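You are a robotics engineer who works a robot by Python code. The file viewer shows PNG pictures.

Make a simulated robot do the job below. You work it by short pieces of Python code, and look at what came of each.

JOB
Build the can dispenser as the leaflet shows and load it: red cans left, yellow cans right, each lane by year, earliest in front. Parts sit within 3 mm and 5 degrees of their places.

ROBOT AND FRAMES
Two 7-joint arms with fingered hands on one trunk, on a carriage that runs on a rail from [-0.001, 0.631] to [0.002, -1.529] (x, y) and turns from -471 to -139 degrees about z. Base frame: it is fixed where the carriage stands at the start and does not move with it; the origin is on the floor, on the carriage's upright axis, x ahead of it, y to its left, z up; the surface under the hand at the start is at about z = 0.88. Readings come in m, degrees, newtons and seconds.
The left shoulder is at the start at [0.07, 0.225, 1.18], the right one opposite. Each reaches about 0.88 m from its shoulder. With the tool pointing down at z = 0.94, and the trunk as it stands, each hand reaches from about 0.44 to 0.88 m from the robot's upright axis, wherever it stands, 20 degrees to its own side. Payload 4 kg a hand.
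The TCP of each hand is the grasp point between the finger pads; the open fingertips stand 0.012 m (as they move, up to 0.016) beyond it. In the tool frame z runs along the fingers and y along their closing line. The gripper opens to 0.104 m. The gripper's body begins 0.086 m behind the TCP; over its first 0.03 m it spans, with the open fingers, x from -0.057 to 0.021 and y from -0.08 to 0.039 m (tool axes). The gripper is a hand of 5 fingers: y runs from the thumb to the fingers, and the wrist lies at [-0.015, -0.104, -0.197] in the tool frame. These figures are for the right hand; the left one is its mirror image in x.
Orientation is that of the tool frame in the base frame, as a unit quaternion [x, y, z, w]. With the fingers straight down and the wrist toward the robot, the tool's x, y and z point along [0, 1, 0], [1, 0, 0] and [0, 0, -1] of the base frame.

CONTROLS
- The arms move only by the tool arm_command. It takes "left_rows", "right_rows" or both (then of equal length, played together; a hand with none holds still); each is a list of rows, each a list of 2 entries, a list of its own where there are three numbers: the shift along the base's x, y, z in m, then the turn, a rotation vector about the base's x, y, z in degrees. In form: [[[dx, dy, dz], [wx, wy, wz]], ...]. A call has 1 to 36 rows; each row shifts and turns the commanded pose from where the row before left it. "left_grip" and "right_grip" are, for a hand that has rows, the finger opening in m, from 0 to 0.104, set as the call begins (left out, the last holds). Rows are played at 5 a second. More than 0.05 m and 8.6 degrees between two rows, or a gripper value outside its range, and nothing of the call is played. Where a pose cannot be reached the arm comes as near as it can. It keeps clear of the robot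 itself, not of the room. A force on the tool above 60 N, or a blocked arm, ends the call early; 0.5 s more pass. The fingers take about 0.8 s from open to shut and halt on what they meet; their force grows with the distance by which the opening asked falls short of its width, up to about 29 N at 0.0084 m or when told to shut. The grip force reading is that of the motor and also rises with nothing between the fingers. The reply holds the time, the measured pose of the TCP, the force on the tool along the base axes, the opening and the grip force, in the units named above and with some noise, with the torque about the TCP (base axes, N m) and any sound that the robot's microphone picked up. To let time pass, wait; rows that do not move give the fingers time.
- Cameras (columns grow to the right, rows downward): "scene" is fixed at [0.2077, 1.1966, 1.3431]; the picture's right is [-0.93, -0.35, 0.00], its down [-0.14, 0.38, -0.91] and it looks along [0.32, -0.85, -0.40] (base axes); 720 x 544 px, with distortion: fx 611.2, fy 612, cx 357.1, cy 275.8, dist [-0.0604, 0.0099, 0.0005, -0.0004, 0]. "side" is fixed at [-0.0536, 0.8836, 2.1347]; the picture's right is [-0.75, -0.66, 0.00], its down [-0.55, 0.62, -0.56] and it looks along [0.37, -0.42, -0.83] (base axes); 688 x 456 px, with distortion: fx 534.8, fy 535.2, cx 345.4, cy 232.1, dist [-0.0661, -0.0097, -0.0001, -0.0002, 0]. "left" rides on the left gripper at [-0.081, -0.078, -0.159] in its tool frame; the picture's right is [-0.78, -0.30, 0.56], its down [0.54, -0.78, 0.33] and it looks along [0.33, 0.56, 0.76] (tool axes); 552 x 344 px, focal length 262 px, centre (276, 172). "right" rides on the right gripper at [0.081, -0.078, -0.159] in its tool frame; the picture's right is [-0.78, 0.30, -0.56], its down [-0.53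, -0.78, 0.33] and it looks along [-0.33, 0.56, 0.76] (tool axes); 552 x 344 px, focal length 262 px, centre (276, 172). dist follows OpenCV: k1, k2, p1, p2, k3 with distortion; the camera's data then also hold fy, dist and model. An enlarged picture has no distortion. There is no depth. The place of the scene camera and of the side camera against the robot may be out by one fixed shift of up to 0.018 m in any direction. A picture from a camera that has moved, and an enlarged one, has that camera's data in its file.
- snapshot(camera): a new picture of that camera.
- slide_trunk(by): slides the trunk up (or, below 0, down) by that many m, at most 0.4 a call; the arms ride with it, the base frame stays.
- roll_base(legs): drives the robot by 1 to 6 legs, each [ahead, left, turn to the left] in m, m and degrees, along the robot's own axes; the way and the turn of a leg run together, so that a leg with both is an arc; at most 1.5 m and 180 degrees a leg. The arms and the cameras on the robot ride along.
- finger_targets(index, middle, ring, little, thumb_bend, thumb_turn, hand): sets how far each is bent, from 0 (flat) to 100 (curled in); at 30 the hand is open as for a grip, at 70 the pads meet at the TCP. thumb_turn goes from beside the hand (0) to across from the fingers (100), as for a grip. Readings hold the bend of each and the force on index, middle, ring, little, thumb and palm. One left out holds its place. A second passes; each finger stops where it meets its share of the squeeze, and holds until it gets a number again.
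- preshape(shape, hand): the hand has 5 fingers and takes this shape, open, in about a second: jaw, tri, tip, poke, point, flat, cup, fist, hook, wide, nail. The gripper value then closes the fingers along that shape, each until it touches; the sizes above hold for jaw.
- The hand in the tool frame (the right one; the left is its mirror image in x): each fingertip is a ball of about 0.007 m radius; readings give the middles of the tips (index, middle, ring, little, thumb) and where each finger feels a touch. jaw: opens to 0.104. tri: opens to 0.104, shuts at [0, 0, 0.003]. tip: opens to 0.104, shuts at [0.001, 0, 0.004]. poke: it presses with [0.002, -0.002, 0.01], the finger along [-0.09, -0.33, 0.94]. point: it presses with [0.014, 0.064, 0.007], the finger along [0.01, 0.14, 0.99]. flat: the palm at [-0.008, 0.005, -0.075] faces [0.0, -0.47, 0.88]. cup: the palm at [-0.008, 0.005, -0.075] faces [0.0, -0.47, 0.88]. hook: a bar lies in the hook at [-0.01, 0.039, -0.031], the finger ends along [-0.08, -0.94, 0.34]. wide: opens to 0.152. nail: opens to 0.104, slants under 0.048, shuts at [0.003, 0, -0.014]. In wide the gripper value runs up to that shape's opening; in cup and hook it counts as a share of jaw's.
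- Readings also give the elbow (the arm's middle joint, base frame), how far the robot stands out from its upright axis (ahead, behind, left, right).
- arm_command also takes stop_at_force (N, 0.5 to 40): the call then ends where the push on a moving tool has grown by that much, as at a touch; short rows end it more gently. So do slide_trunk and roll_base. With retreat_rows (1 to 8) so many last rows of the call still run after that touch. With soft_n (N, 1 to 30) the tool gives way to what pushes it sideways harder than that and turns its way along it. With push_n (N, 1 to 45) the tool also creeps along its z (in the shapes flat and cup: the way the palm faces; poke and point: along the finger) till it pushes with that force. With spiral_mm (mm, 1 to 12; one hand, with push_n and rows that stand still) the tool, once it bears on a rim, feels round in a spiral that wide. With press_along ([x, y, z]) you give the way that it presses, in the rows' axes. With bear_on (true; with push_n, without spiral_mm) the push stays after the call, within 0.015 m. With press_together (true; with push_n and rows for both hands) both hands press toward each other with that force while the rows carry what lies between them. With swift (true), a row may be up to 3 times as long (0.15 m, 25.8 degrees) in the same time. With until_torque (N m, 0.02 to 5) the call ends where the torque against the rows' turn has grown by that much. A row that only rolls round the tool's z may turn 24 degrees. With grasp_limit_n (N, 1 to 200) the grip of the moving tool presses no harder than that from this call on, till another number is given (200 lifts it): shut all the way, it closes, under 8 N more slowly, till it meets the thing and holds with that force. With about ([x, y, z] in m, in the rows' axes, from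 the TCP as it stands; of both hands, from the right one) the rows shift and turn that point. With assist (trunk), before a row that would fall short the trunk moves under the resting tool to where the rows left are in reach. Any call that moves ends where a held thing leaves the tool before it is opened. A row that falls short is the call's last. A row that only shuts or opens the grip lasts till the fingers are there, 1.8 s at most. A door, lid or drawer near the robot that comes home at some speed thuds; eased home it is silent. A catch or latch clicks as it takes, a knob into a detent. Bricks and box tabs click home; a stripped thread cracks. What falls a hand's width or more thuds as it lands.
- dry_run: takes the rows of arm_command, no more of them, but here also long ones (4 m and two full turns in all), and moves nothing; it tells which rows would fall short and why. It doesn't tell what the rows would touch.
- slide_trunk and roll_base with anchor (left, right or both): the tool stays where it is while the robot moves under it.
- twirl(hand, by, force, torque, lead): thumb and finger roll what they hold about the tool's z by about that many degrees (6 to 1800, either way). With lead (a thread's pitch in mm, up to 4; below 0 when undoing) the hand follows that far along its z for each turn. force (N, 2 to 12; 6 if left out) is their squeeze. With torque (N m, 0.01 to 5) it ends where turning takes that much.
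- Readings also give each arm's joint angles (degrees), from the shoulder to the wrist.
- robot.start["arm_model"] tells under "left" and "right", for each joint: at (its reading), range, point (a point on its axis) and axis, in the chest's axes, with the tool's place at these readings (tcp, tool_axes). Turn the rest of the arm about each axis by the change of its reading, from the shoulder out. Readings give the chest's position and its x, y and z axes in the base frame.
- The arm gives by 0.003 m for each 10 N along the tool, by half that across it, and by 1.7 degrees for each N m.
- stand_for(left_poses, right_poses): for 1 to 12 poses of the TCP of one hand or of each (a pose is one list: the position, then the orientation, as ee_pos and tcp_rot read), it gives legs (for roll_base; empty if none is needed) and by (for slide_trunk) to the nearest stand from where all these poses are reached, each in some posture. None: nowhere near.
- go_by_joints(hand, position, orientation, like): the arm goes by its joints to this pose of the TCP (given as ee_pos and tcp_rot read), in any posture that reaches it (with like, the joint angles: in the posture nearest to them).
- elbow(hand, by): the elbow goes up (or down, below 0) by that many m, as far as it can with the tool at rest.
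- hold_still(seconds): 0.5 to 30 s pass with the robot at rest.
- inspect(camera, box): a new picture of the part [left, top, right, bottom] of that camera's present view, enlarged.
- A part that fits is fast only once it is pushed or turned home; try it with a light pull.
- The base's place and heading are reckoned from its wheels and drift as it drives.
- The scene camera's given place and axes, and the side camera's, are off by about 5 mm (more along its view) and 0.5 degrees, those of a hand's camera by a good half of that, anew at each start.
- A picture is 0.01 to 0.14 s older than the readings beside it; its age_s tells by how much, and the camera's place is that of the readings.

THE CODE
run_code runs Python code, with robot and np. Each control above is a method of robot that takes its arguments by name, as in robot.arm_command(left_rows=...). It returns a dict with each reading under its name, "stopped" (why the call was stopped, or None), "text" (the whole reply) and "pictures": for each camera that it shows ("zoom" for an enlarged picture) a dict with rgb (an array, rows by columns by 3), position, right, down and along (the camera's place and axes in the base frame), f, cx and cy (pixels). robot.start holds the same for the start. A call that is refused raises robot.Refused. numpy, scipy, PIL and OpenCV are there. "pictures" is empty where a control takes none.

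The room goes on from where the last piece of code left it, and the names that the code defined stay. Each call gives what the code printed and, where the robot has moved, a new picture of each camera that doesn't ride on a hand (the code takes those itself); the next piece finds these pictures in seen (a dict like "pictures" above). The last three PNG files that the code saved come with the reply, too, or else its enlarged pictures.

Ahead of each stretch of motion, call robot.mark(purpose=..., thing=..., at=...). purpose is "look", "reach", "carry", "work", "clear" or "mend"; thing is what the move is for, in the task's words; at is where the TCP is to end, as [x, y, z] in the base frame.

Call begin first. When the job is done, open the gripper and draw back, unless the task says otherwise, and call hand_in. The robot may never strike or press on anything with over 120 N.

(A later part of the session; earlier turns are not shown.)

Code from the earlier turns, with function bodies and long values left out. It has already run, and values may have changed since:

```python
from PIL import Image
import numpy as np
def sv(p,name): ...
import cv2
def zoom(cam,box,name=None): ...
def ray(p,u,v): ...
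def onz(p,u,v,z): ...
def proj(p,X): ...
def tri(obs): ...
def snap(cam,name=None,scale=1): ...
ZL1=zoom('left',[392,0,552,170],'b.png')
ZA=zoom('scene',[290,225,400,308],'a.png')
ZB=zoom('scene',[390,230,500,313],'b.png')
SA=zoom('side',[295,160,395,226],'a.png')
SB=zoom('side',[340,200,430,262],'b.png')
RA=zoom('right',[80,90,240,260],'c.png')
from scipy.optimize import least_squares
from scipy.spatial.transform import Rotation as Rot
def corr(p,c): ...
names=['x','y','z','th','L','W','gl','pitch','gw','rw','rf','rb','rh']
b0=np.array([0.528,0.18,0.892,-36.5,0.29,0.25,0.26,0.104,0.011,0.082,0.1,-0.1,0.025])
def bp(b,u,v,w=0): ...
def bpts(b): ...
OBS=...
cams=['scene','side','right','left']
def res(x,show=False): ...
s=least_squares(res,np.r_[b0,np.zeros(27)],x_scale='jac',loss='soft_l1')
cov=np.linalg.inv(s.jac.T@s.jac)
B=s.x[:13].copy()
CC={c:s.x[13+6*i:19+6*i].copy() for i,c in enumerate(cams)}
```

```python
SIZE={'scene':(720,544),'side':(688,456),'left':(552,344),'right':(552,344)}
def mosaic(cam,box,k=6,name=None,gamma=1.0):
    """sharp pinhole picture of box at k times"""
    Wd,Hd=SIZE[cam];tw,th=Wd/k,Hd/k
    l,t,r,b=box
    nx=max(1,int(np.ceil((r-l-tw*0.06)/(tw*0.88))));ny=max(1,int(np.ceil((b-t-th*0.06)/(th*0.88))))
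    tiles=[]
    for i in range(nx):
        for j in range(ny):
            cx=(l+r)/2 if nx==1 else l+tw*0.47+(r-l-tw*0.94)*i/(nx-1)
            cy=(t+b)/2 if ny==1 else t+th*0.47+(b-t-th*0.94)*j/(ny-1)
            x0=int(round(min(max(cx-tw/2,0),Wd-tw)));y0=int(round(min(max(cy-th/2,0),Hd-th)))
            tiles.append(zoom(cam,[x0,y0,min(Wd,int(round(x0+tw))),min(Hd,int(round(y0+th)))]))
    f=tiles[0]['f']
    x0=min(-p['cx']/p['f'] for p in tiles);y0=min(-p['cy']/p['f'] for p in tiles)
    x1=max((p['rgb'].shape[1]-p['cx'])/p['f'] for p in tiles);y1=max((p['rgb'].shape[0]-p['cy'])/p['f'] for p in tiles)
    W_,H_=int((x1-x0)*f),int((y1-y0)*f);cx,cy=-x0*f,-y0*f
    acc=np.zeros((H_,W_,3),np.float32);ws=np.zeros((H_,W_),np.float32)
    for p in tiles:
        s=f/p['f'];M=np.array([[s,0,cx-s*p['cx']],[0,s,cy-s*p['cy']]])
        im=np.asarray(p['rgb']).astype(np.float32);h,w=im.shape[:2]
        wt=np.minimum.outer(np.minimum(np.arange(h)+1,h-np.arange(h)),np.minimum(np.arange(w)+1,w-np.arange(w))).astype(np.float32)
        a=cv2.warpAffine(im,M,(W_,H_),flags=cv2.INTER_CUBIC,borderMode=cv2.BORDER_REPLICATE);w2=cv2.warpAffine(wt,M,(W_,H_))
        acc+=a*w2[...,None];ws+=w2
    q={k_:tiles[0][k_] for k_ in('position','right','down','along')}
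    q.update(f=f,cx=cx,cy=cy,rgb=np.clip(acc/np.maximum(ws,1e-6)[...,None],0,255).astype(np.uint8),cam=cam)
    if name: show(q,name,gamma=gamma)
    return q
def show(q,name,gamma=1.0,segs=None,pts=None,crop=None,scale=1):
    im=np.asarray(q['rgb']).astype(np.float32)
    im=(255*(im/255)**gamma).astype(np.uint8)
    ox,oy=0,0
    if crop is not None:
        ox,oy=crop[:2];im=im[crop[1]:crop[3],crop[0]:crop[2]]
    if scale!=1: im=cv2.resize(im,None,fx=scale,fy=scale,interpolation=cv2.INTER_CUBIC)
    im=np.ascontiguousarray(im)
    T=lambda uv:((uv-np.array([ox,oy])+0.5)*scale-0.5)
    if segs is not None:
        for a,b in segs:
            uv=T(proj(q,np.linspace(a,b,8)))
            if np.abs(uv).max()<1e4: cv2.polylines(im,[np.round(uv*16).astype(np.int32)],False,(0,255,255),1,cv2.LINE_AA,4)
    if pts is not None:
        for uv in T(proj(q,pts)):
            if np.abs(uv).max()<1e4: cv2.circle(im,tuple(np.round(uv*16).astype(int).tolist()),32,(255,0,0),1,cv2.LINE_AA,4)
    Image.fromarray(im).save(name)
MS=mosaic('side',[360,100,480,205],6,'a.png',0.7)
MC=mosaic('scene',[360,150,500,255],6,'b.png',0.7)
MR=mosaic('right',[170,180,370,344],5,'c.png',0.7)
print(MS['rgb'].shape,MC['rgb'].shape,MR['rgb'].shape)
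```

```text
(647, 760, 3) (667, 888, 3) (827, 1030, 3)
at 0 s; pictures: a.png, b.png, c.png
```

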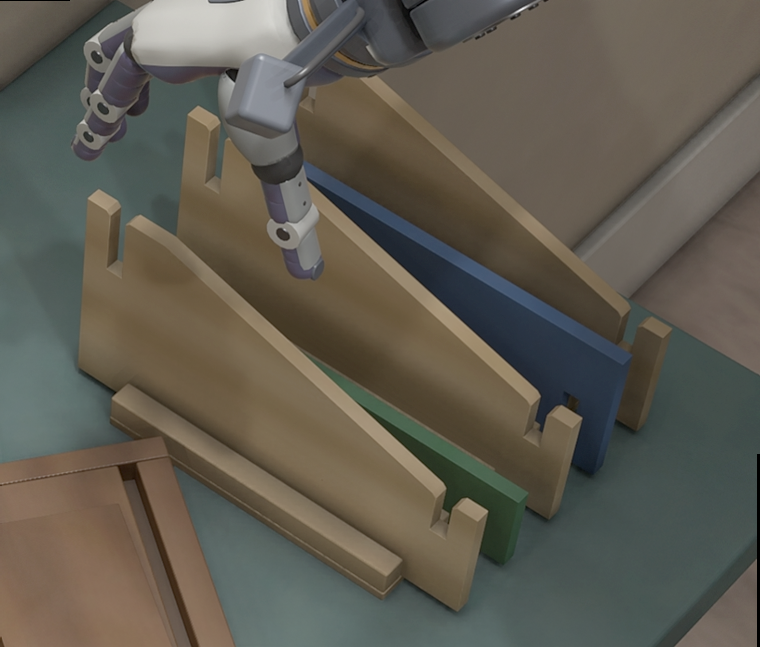

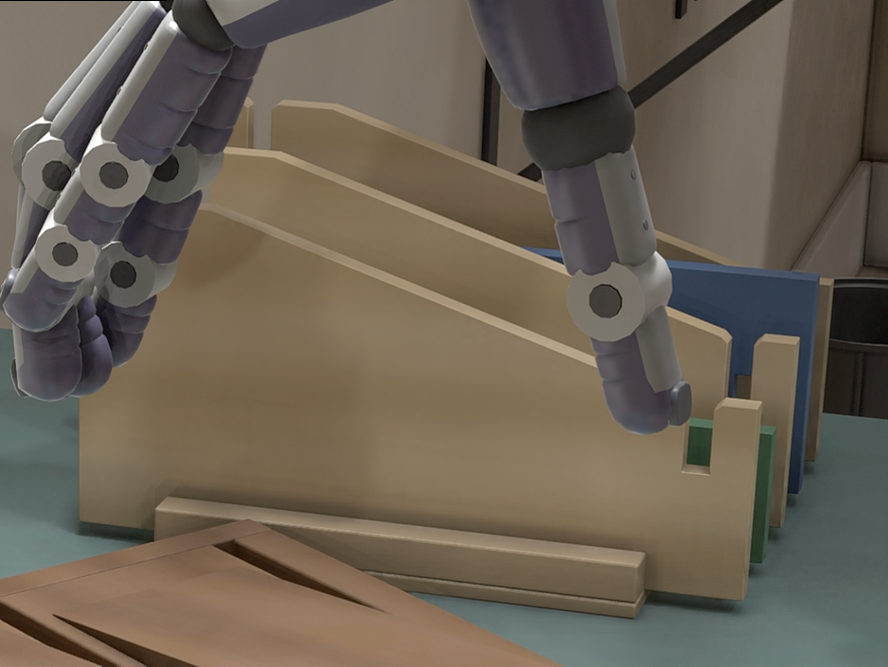

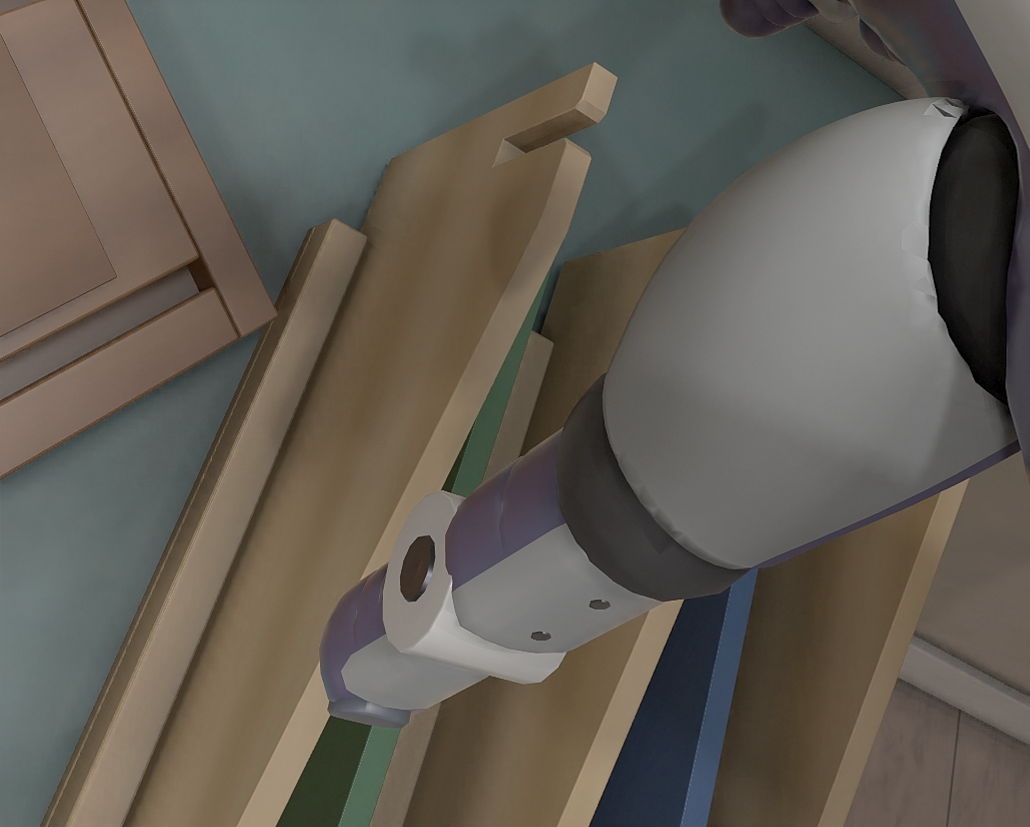

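```python
ms,mc,mr=corr(MS,CC['side']),corr(MC,CC['scene']),corr(MR,CC['right'])
T={'W1 low bot':[(ms,459,611),(mc,741,600)],'W1 low top':[(ms,477,520),(mc,756,408)],'W1 low top far':[(ms,488,509),(mc,762,402)],
'W1 tall bot':[(ms,78,368),(mc,79,521),(mr,390,160)],'W1 tall top':[(ms,87,198),(mr,596,62)],'W1 tall top far':[(ms,98,189),(mr,618,78)],
'W1 ts1':[(ms,107,268),(mr,502,139)],'W1 ts2':[(ms,122,278),(mr,493,167)],'W1 ls1':[(ms,431,527),(mc,682,472)],'W1 ls2':[(ms,446,537),(mc,710,474)],
'W1 knee':[(ms,168,244),(mc,210,210)],
'W2 low bot':[(ms,550,520),(mc,780,527)],'W2 low top':[(ms,571,428),(mc,794,343)],'W2 far':[(ms,582,418),(mc,799,337)],
'W3 low bot':[(ms,638,432),(mc,815,460)],'W3 low top':[(ms,660,337),(mc,829,285)],
'G bot':[(ms,504,565),(mc,762,563)],'G top':[(ms,518,504),(mc,771,433)],'G far':[(ms,528,494),(mc,776,427)],
'B bot':[(ms,592,476),(mc,798,493)],'B top':[(ms,622,365),(mc,815,280)],'B far':[(ms,632,356),(mc,820,274)],
'rail top':[(ms,388,577),(mc,637,569)],'rail bot':[(ms,384,599),(mc,634,617)]}
for k,o in T.items(): print(k,*tri(o))
```

```text
W1 low bot [ 0.3846 -0.0249  0.8844] [0.0004, 0.0004]
W1 low top [ 0.3851 -0.0241  0.9565] [0.0001, 0.0001]
W1 low top far [ 0.3849 -0.0337  0.9559] [0.0005, 0.0005]
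W1 tall bot [ 0.6347 -0.0243  0.8842] [0.0004, 0.0003, 0.0003]
W1 tall top [ 0.6369 -0.0264  1.0068] [0.0, 0.0]
W1 tall top far [ 0.6368 -0.0351  1.0066] [0.0001, 0.0001]
W1 ts1 [ 0.619  -0.0234  0.9711] [0.0002, 0.0002]
W1 ts2 [ 0.6103 -0.0248  0.9689] [0.0001, 0.0001]
W1 ls1 [ 0.4095 -0.0259  0.9296] [0.0002, 0.0002]
W1 ls2 [ 0.3997 -0.025   0.9304] [0.0004, 0.0004]
W1 knee [ 0.5857 -0.0273  1.0084] [0.0004, 0.0004]
W2 low bot [ 0.384  -0.104   0.8849] [0.0003, 0.0003]
W2 low top [ 0.3846 -0.1029  0.9569] [0.0001, 0.0001]
W2 far [ 0.3843 -0.1123  0.9566] [0.0, 0.0]
W3 low bot [ 0.3835 -0.1836  0.8855] [0.0004, 0.0004]
W3 low top [ 0.3849 -0.1831  0.957 ] [0.0006, 0.0006]
G bot [ 0.3842 -0.0639  0.8848] [0.0, 0.0]
G top [ 0.3843 -0.0625  0.935 ] [0.0003, 0.0003]
G far [ 0.3842 -0.0714  0.9346] [0.0001, 0.0001]
B bot [ 0.3839 -0.1421  0.8858] [0.0001, 0.0001]
B top [ 0.3845 -0.1435  0.9697] [0.0, 0.0]
B far [ 0.384  -0.1517  0.9698] [0.0, 0.0]
rail top [ 0.4197 -0.0096  0.8973] [0.0003, 0.0003]
rail bot [ 0.4197 -0.0099  0.8789] [0.0003, 0.0003]
at 0 s; pictures: none, as the robot has not moved
```

```python
AM=robot.start['arm_model']
def fk(hand,q,chest=(np.array([0,0,1.18]),np.eye(3)),full=False):
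    m=AM[hand];R=np.eye(3);t=np.zeros(3);pts=[]
    for i in range(7):
        a=np.array(m['axis'][i],float);a/=np.linalg.norm(a);p=np.array(m['point'][i])
        pts.append(R@p+t)
        Ri=Rot.from_rotvec(a*np.radians(q[i]-m['at'][i])).as_matrix()
        t=R@(p-Ri@p)+t;R=R@Ri
    P=R@np.array(m['tcp'])+t;A=R@np.array(m['tool_axes']).T
    c,Rc=chest
    if full: return c+Rc@P,Rc@A,[c+Rc@p for p in pts]
    return c+Rc@P,Rc@A
def down(phi):
    t=np.radians(phi);y=np.array([np.cos(t),np.sin(t),0]);z=np.array([0,0,-1.]);return np.stack([np.cross(y,z),y,z],1)
def Rz(d): return Rot.from_euler('z',d,degrees=True).as_matrix()
def rv(R): return np.degrees(Rot.from_matrix(R).as_rotvec())
def ik(hand,P,R,q0,chest=(np.array([0,0,1.18]),np.eye(3)),w=0.002,wm=0.0):
    rg=np.array(AM[hand]['range']);mid=rg.mean(1);hw=(rg[:,1]-rg[:,0])/2
    def f(q):
        p,A=fk(hand,q,chest)
        return np.r_[(p-P)*1000,rv(A@R.T)*3,(q-q0)*w,wm*((q-mid)/hw)**4]
    s=least_squares(f,np.clip(q0,rg[:,0]+1e-3,rg[:,1]-1e-3),bounds=(rg[:,0],rg[:,1]),max_nfev=60)
    return s.x,np.linalg.norm(s.fun[:6]),np.min(np.minimum(s.x-rg[:,0],rg[:,1]-s.x))
ST=robot.start
def pose(hand,st=None):
    st=st or ST
    return np.array(st[hand+'_ee_pos'],float),Rot.from_quat(st[hand+'_tcp_rot']).as_matrix()
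def longrows(P0,R0,wps):
    rows=[]
    for P,R in wps:
        rows.append([list(map(float,np.array(P)-P0)),list(map(float,rv(R@R0.T)))]);P0,R0=np.array(P),R
    return rows
gc=lambda i:bp(B,0,(1-i)*B[7],0)
for hand in('right','left'):
    P0,R0=pose(hand)
    wps=[([0.52,-0.029,1.06],down(-90)),([0.52,-0.029,0.97],down(-90)),([0.52,-0.029,1.12],down(-90)),(gc(0)+[0,0,0.2],down(54)),(gc(0)+[0,0,0.07],down(54))]
    print(hand,robot.dry_run(**{hand+'_rows':longrows(P0,R0,wps)})['text'])
print(gc(0),gc(1),gc(2))
```

```text
right every row is in reach
right fingertips at the last pose, as now bent (base frame): [[0.612, 0.312, 0.967], [0.626, 0.303, 0.966], [0.64, 0.293, 0.97], [0.651, 0.283, 0.989], [0.548, 0.214, 0.968]]
left left hand would fall short: row 1, 2, 3, 4 (row 1: joint 1, 2 at its end (1 is at the shoulder); short by 0.049 m and 8.0 degrees; another posture of the arm reaches the last pose; with assist the robot looks for a place from which the rows are in reach)
left fingertips at the last pose, as now bent (base frame): [[0.622, 0.304, 0.968], [0.609, 0.315, 0.967], [0.596, 0.326, 0.971], [0.582, 0.332, 0.99], [0.548, 0.213, 0.969]]
[0.5826 0.2616 0.9005] [0.5223 0.1788 0.9005] [0.462  0.0961 0.9005]
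at 0 s; pictures: scene, side
```

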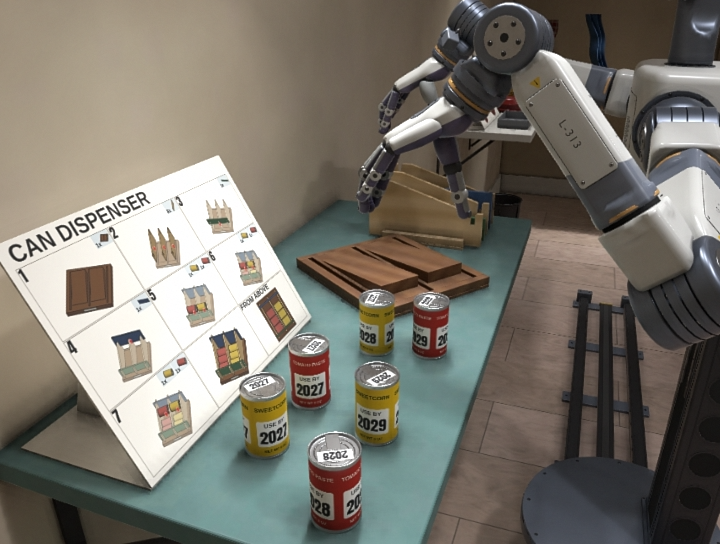

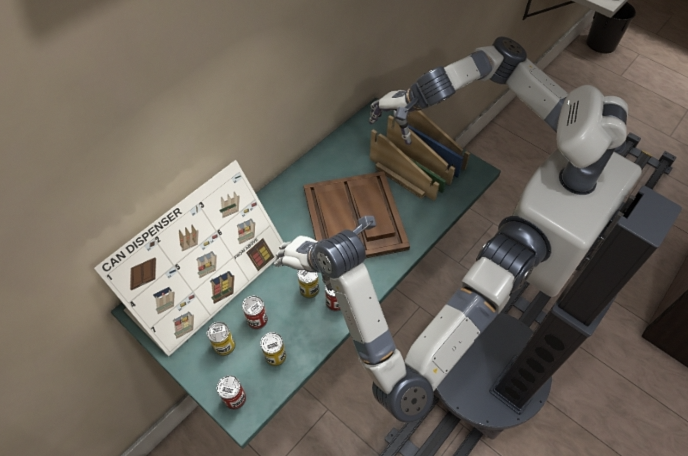

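```python
from scipy.spatial.transform import Slerp
def track(hand,q,P0,R0,wps,chest=(np.array([0,0,1.18]),np.eye(3)),n=10,wm=0.3,verbose=True):
    worst=1e9;we=0
    for P,R in wps:
        r=rv(R@R0.T)
        for s in np.linspace(0,1,n+1)[1:]:
            q,e,m=ik(hand,P0+(np.array(P)-P0)*s,Rot.from_rotvec(np.radians(r*s)).as_matrix()@R0,q,chest,w=0.01,wm=wm);worst=min(worst,m);we=max(we,e)
        if verbose: print(np.round(P,3),q.round(0),round(e,2),round(m,1),'elbow',fk(hand,q,chest,True)[2][3].round(2))
        P0,R0=np.array(P),R
    return q,worst,we
P0,R0_=pose('right')
print(track('right',np.array(ST['right_joint angles']),P0,R0_,wps)[1:])
for y,i in((-0.108,1),(-0.187,2)):
    w=[([0.52,y,1.06],down(-90)),([0.52,y,0.97],down(-90)),([0.52,y,1.12],down(-90)),(gc(i)+[0,0,0.2],down(54)),(gc(i)+[0,0,0.07],down(54))]
    print(robot.dry_run(right_rows=longrows(P0,R0_,w))['text'].split('\n')[0])
KC=mosaic('scene',[230,280,460,540],4,'a.png')
KS=mosaic('side',[195,260,345,420],5,'b.png')
KL=mosaic('scene',[130,355,215,455],6,'c.png')
```

```text
[ 0.52  -0.029  1.06 ] [ 121.   -2. -119.   79.  -66.  105.  -24.] 0.0 9.7 elbow [ 0.37 -0.2   1.35]
[ 0.52  -0.029  0.97 ] [ 113.   -3. -123.   81.  -71.   98.  -19.] 0.0 16.9 elbow [ 0.39 -0.19  1.3 ]
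[ 0.52  -0.029  1.12 ] [ 130.   -3. -122.   76.  -59.  107.  -30.] 0.0 8.2 elbow [ 0.34 -0.19  1.39]
[0.583 0.262 1.101] [ 104.  -16.  -90.   48.  -85.   60. -167.] 0.0 4.6 elbow [ 0.38 -0.11  1.26]
[0.583 0.262 0.971] [  92.  -15.  -96.   53.  -96.   50. -162.] 0.0 8.4 elbow [ 0.39 -0.12  1.19]
(np.float64(4.608224380584062), np.float64(0.004911534662595518))
every row is in reach
every row is in reach
at 0 s; pictures: scene, side, a.png, b.png, c.png
```

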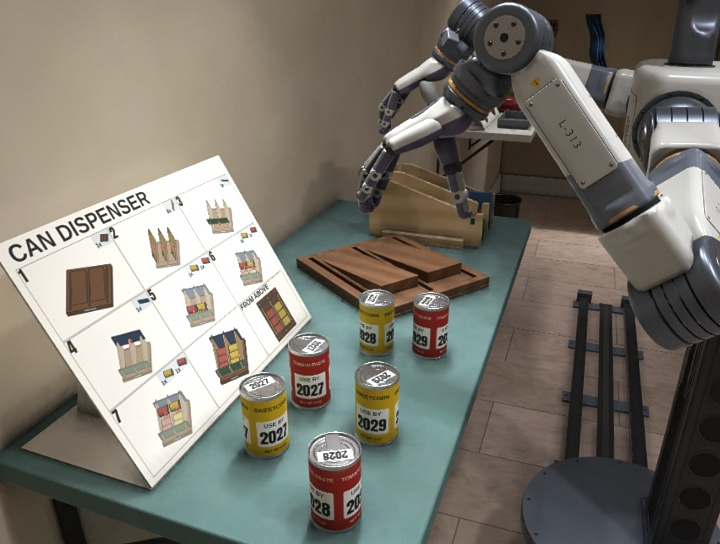

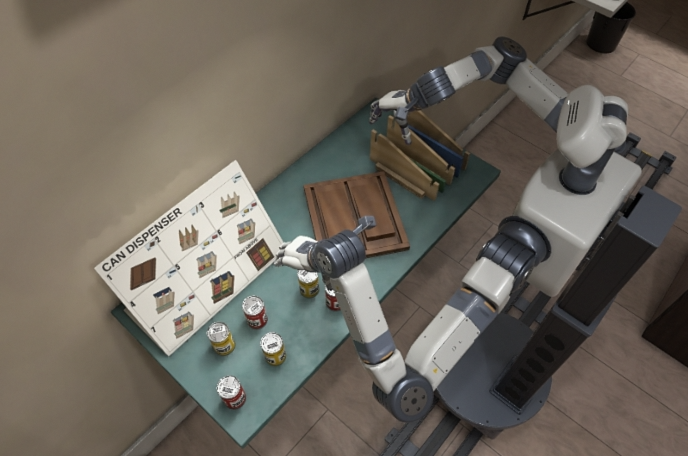

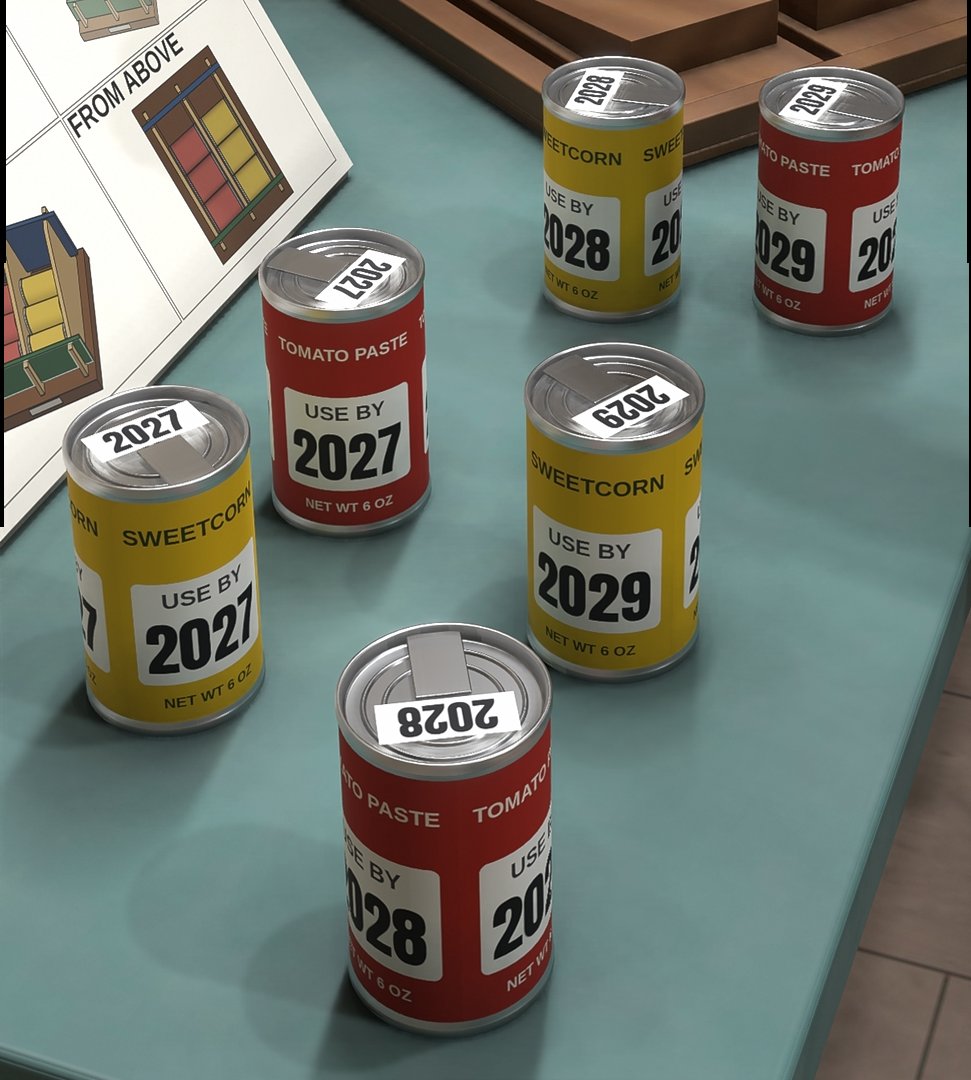

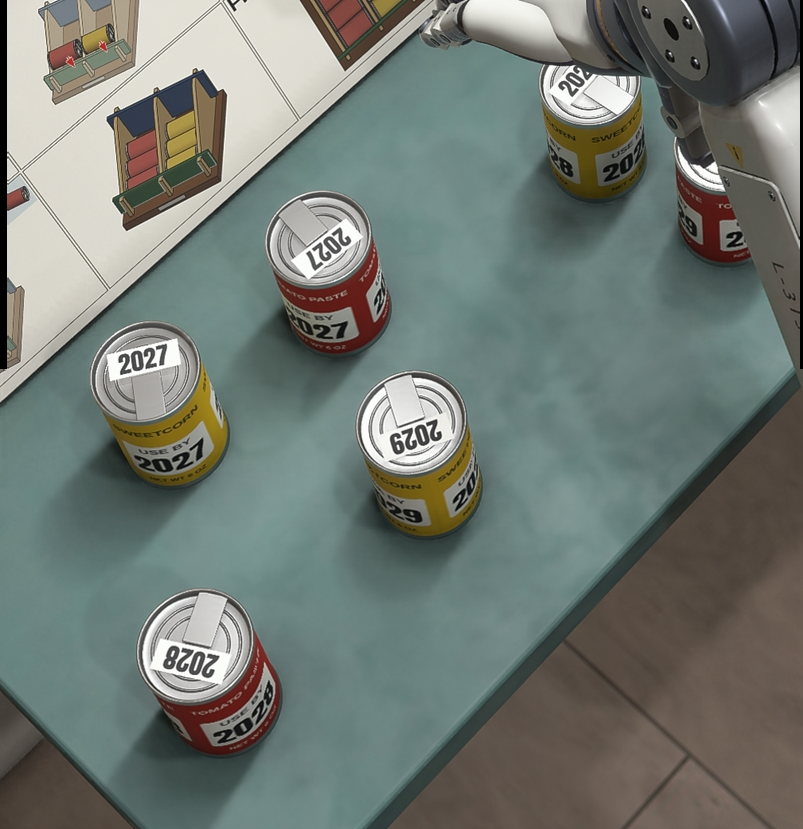

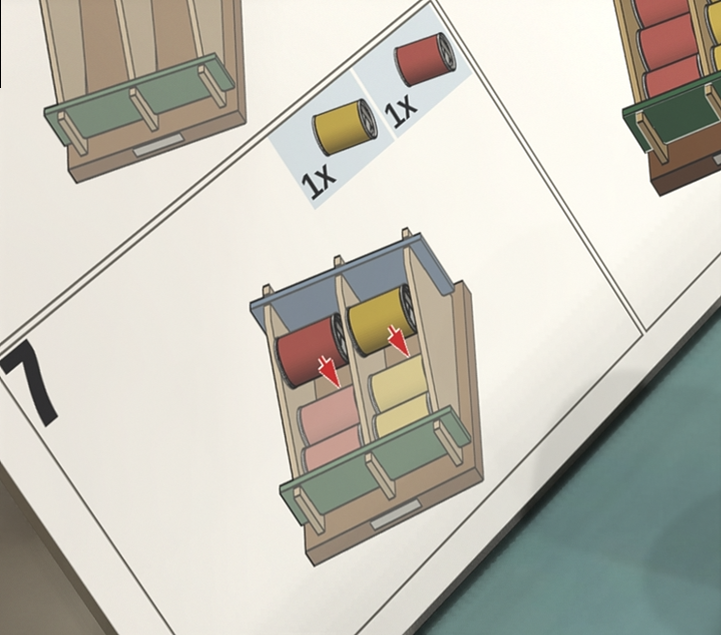

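```python
kc,ks=corr(KC,CC['scene']),corr(KS,CC['side'])
CAN={}
for k,(a,b) in dict(Y28=((614,90),(591,84)),R27=((342,268),(319,239)),Y29=((615,391),(412,423)),Y27=((157,437),(146,373)),R28=((444,695),(196,645))).items():
    X,e=tri([(kc,*a),(ks,*b)]);CAN[k]=X;print(k,X,e)
zt=np.mean([c[2] for c in CAN.values()]);CAN['R29']=onz(kc,832,101,zt);print(CAN['R29'])
print('dia',np.linalg.norm(onz(ks,138,645,zt)-onz(ks,254,645,zt)),np.linalg.norm(onz(kc,336,695,zt)-onz(kc,552,695,zt)))
sc0,sd0=corr(ST['pictures']['scene'],CC['scene']),corr(ST['pictures']['side'],CC['side'])
print('leaflet',tri([(sc0,219,155),(sd0,235,160)]),tri([(sc0,151,489),(sd0,167,356)]),tri([(sc0,0,243),(sd0,95,266)]),onz(sc0,313,332,0.882))
print('table',onz(sd0,240,444,0.879),onz(sd0,500,171,0.879),onz(sd0,111,314,0.879),onz(sd0,374,99,0.879))
H1=mosaic('scene',[345,90,495,235],6,'a.png',0.7)
H2=mosaic('side',[360,55,480,150],6,'b.png',0.7)
H3=mosaic('scene',[365,0,505,140],6,'c.png',0.7)
```

```text
Y28 [0.4606 0.4356 0.962 ] [0.0005, 0.0005]
R27 [0.5004 0.5897 0.963 ] [0.0003, 0.0003]
Y29 [0.3957 0.6271 0.9626] [0.0001, 0.0001]
Y27 [0.5107 0.6939 0.9626] [0.0003, 0.0003]
R28 [0.3928 0.7665 0.9612] [0.0001, 0.0001]
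[0.383  0.4178 0.9623]
dia 0.05264002764931767 0.05261543440655741
leaflet (array([0.7421, 0.3877, 1.1447]), [0.0014, 0.0014]) (array([0.595 , 0.8085, 0.8817]), [0.002, 0.002]) (array([0.7417, 0.8005, 1.1462]), [0.003, 0.003]) [0.5698 0.4298 0.882 ]
table [0.3055 0.8312 0.879 ] [ 0.3005 -0.2623  0.879 ] [0.8019 0.836  0.879 ] [ 0.8065 -0.2543  0.879 ]
at 0 s; pictures: a.png, b.png, c.png
```

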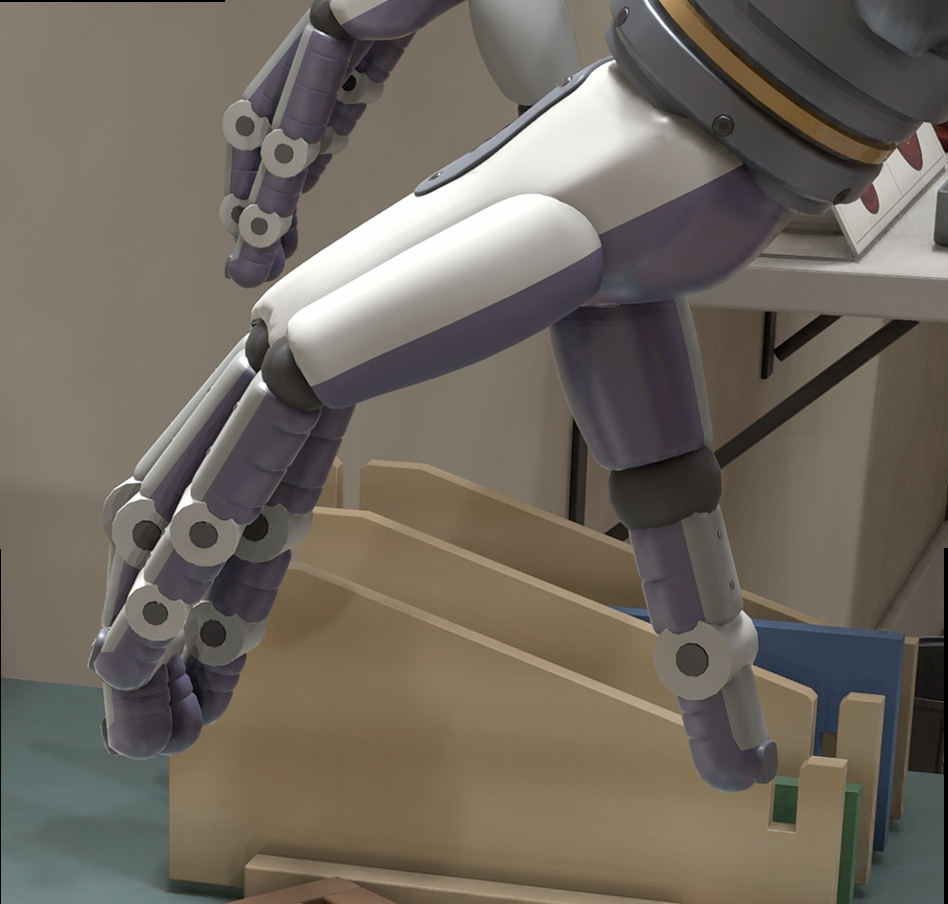

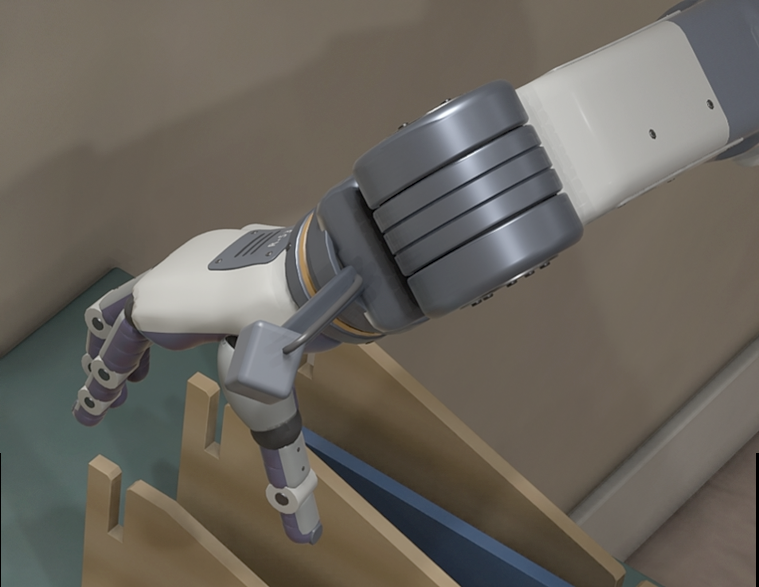

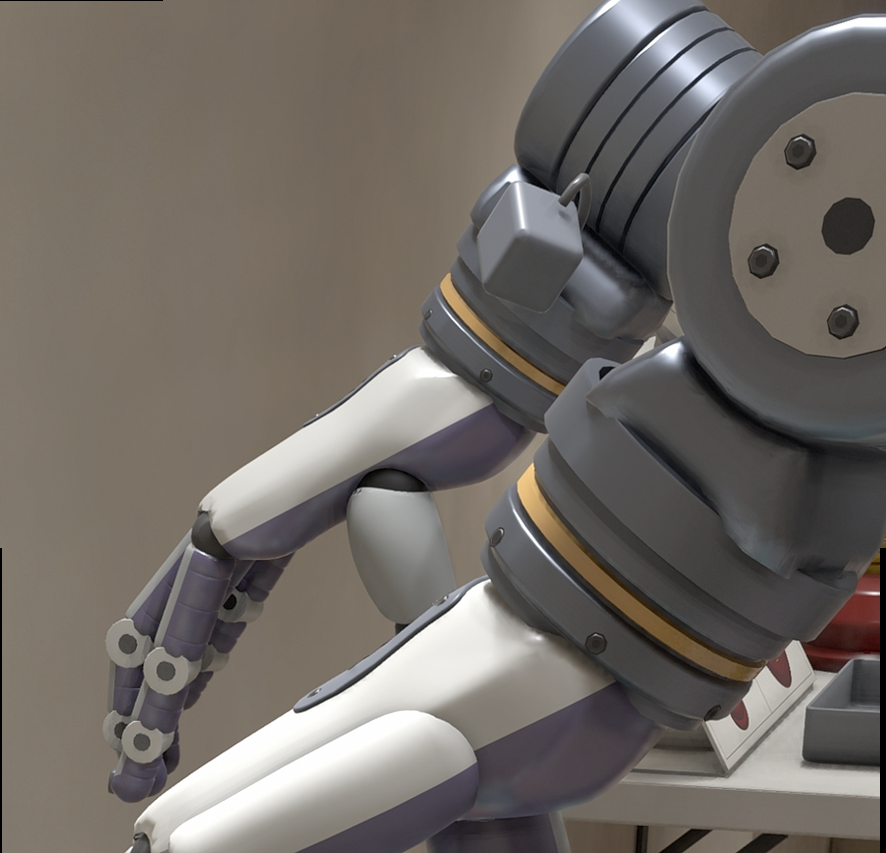

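```python
def upd(r):
    global ST
    if 'right_ee_pos' in r: ST=r
    return r
def brief(r,hand='right'):
    P,R=pose(hand,r)
    print('stop:',r['stopped'],'t',r['clock'],'P',P,'phi',round(float(np.degrees(np.arctan2(R[1,1],R[0,1]))),2),'z',R[:,2],'F',r[hand+'_contact_force'],'M',r[hand+'_moment'],'w',r[hand+'_gripper_width'],'gf',r[hand+'_grasp_force'],'ff',r[hand+'_finger forces'],'q',r[hand+'_joint angles'],'chest',r['chest position'])
def plan(P0,R0,wps,v=0.04,w=7.5,sm=3.0):
    """wps: (P,R[,v[,w]]); returns the poses of the rows along a rounded, eased path"""
    Ps=[np.array(P0,float)];Rs=[R0];ts=[0.0]
    for wp in wps:
        P,R=np.array(wp[0],float),wp[1];vv=wp[2] if len(wp)>2 else v;ww=wp[3] if len(wp)>3 else w
        ts.append(ts[-1]+max(np.linalg.norm(P-Ps[-1])/vv,np.linalg.norm(rv(R@Rs[-1].T))/ww,1e-3));Ps.append(P);Rs.append(R)
    ts=np.array(ts);Ps=np.array(Ps);sl=Slerp(ts,Rot.from_matrix(np.array(Rs)))
    T=ts[-1]+sm;n=int(np.ceil(T));out=[]
    for k in range(1,n+1):
        t=np.clip(T*k/n-np.linspace(0,sm,13),0,ts[-1])
        out.append((np.array([np.interp(t,ts,Ps[:,j]).mean() for j in range(3)]),sl(t).mean().as_matrix()))
    return out
def go(hand,wps,grip=None,v=0.04,w=7.5,sm=3.0,dry=False,start=None,hold=0,**kw):
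    P0,R0=start or pose(hand)
    ps=plan(P0,R0,wps,v,w,sm);rows=longrows(P0,R0,ps)+[[[0,0,0],[0,0,0]]]*hold
    if dry:
        print(len(rows),'rows:',robot.dry_run(**{hand+'_rows':rows[:36]})['text'].split('\n')[0]);return ps
    for i in range(0,len(rows),36):
        a={hand+'_rows':rows[i:i+36]}
        if grip is not None: a[hand+'_grip']=grip
        r=upd(robot.arm_command(**a,**kw))
        if r['stopped']: break
    brief(r,hand);return r
robot.mark(purpose='reach',thing='first wall',at=[0.522,-0.029,0.962])
r=go('right',[([0.522,-0.029,1.04],down(-90))],grip=0.04)
print(r['text'])
G1=mosaic('right',[0,0,552,344],2.5,'a.png',0.7)
```

```text
stop: None t 3.6 P [ 0.5205 -0.0292  1.0405] phi -90.11 z [ 0. -0. -1.] F [0.2, -0.6, 0.0] M [0.03, -0.03, 0.0] w 0.0405 gf 0.1 ff [0.1, 0.0, 0.1, 0.0, 0.0, 0.0] q [116.6, -0.4, -116.0, 79.6, -70.7, 106.7, -21.2] chest [0.0004, 0.0003, 1.1804]
clock: 3.6
left_ee_pos: [0.3891, 0.4887, 1.1275]
left_tcp_rot: [0.708, 0.707, 0.0, 0.0]
left_contact_force: [0.0, -0.1, -1.0]
left_moment: [-0.01, 0.0, 0.01]
left_gripper_width: 0.1036
left_grasp_force: 0.1
left_shape: jaw
left_bend: [30.0, 30.0, 30.0, 30.0, 30.0, 97.0]
left_finger forces: [0.0, 0.1, 0.1, 0.0, 0.0, 0.0]
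left_fingertips: [[-0.0055, 0.0577, 0.0029], [0.0112, 0.059, 0.0042], [0.0286, 0.0599, 0.0002], [0.0434, 0.0577, -0.0193], [-0.0003, -0.0588, 0.0016]]
left_joint angles: [-3.6, 71.4, 49.1, 116.8, 80.5, -102.3, 12.5]
left_elbow: [0.0777, 0.5499, 1.0846]
right_ee_pos: [0.5205, -0.0292, 1.0405]
right_tcp_rot: [1.0, -0.001, 0.0, 0.0]
right_contact_force: [0.2, -0.6, 0.0]
right_moment: [0.03, -0.03, 0.0]
right_gripper_width: 0.0405
right_grasp_force: 0.1
right_shape: jaw
right_bend: [55.0, 55.0, 54.0, 55.0, 54.0, 100.0]
right_finger forces: [0.1, 0.0, 0.1, 0.0, 0.0, 0.0]
right_fingertips: [[0.0059, 0.0275, 0.0043], [-0.0114, 0.0266, 0.0036], [-0.0268, 0.028, -0.0002], [-0.0427, 0.0291, -0.0121], [-0.0006, -0.0278, 0.0026]]
right_joint angles: [116.6, -0.4, -116.0, 79.6, -70.7, 106.7, -21.2]
right_elbow: [0.3795, -0.2057, 1.3263]
right joints allow a turn about the tool's z of: [210.0, -150.0]
trunk travel left (down, up): [-0.675, 0.265]
robot x, y, heading: [-0.0012, -0.0009, 0.0]
stands out: [0.554, 0.228, 0.852, 1.749]
chest position: [0.0004, 0.0003, 1.1804]
chest axes: [[1.0, 0.0, 0.0003], [0.0, 1.0, 0.0001], [-0.0003, -0.0001, 1.0]]
at 4 s; pictures: scene, side, a.png
```

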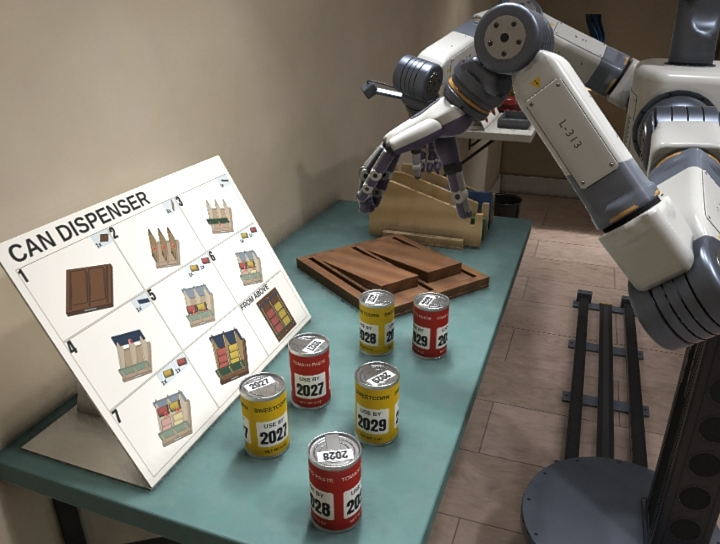

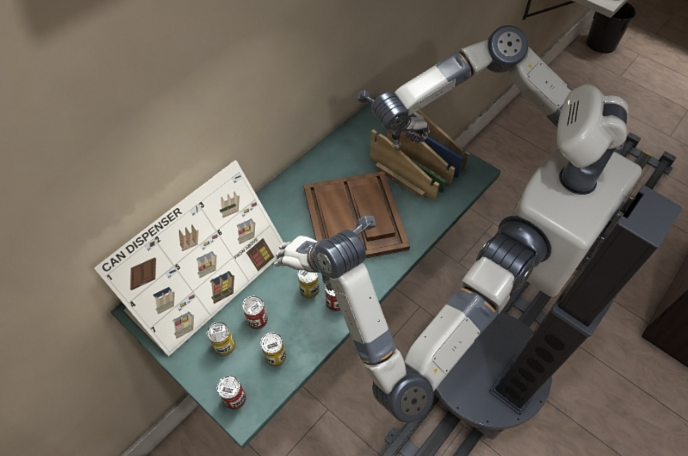

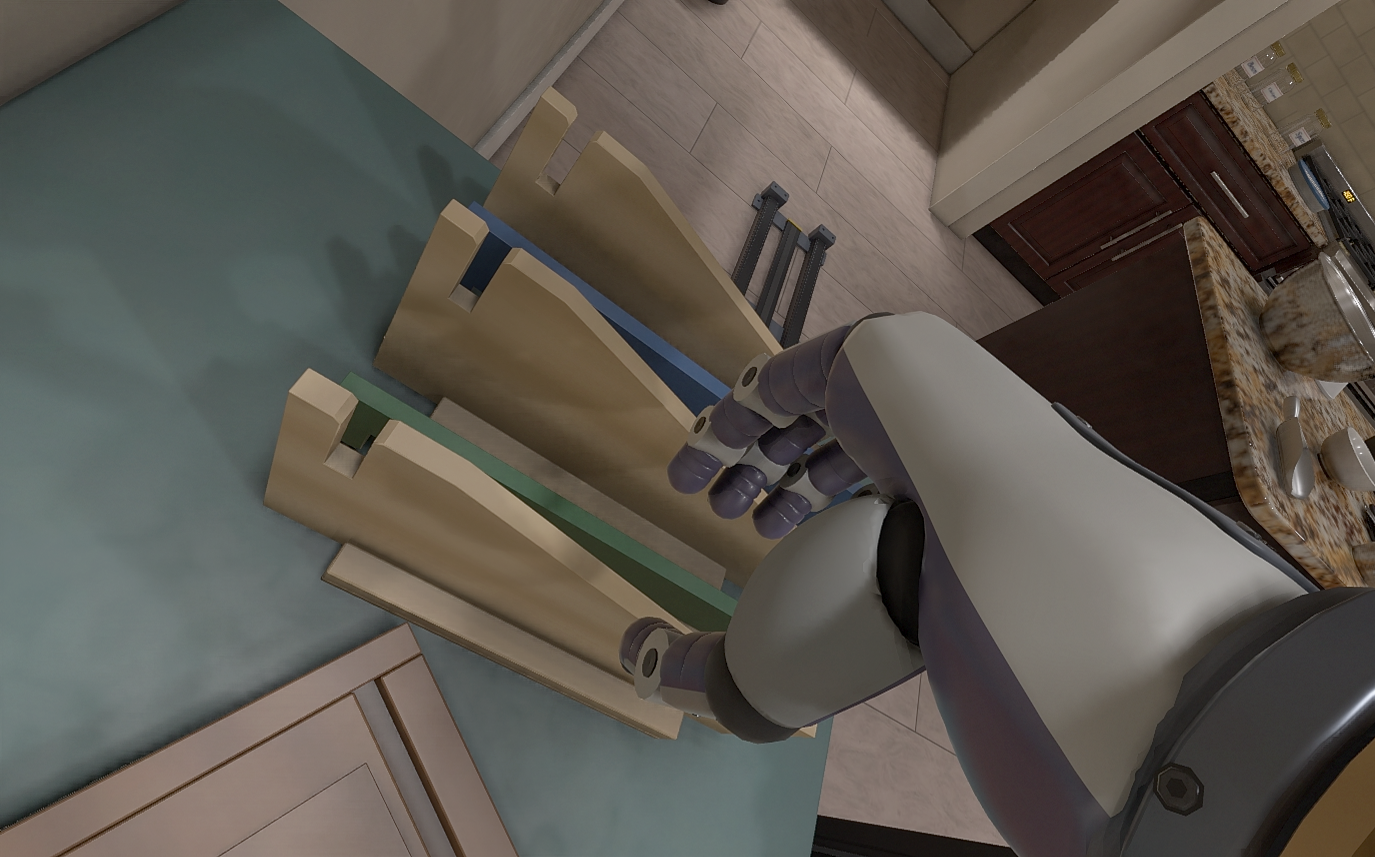

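```python
def view(cam,box,k=6,name=None,gamma=0.7):
    q=mosaic(cam,box,k,name,gamma)
    q['st']=ST
    return q
V1=view('right',[90,20,340,344],5,'a.png')
V2=view('side',[295,105,480,262],6,'b.png')
V3=view('scene',[290,150,500,315],6,'c.png')
V4=view('left',[400,0,552,165],6)
for i in range(3):
    p=snap('right');print(p['position'],p['right'],p['along'])
```

```text
[0.6014 0.0493 1.1997] [-0.7774 -0.2929  0.5566] [-0.336  -0.5546 -0.7612]
[0.6014 0.0493 1.1997] [-0.7774 -0.2929  0.5566] [-0.336  -0.5546 -0.7612]
[0.6014 0.0493 1.1997] [-0.7774 -0.2929  0.5566] [-0.336  -0.5546 -0.7612]
at 4 s; pictures: a.png, b.png, c.png
```

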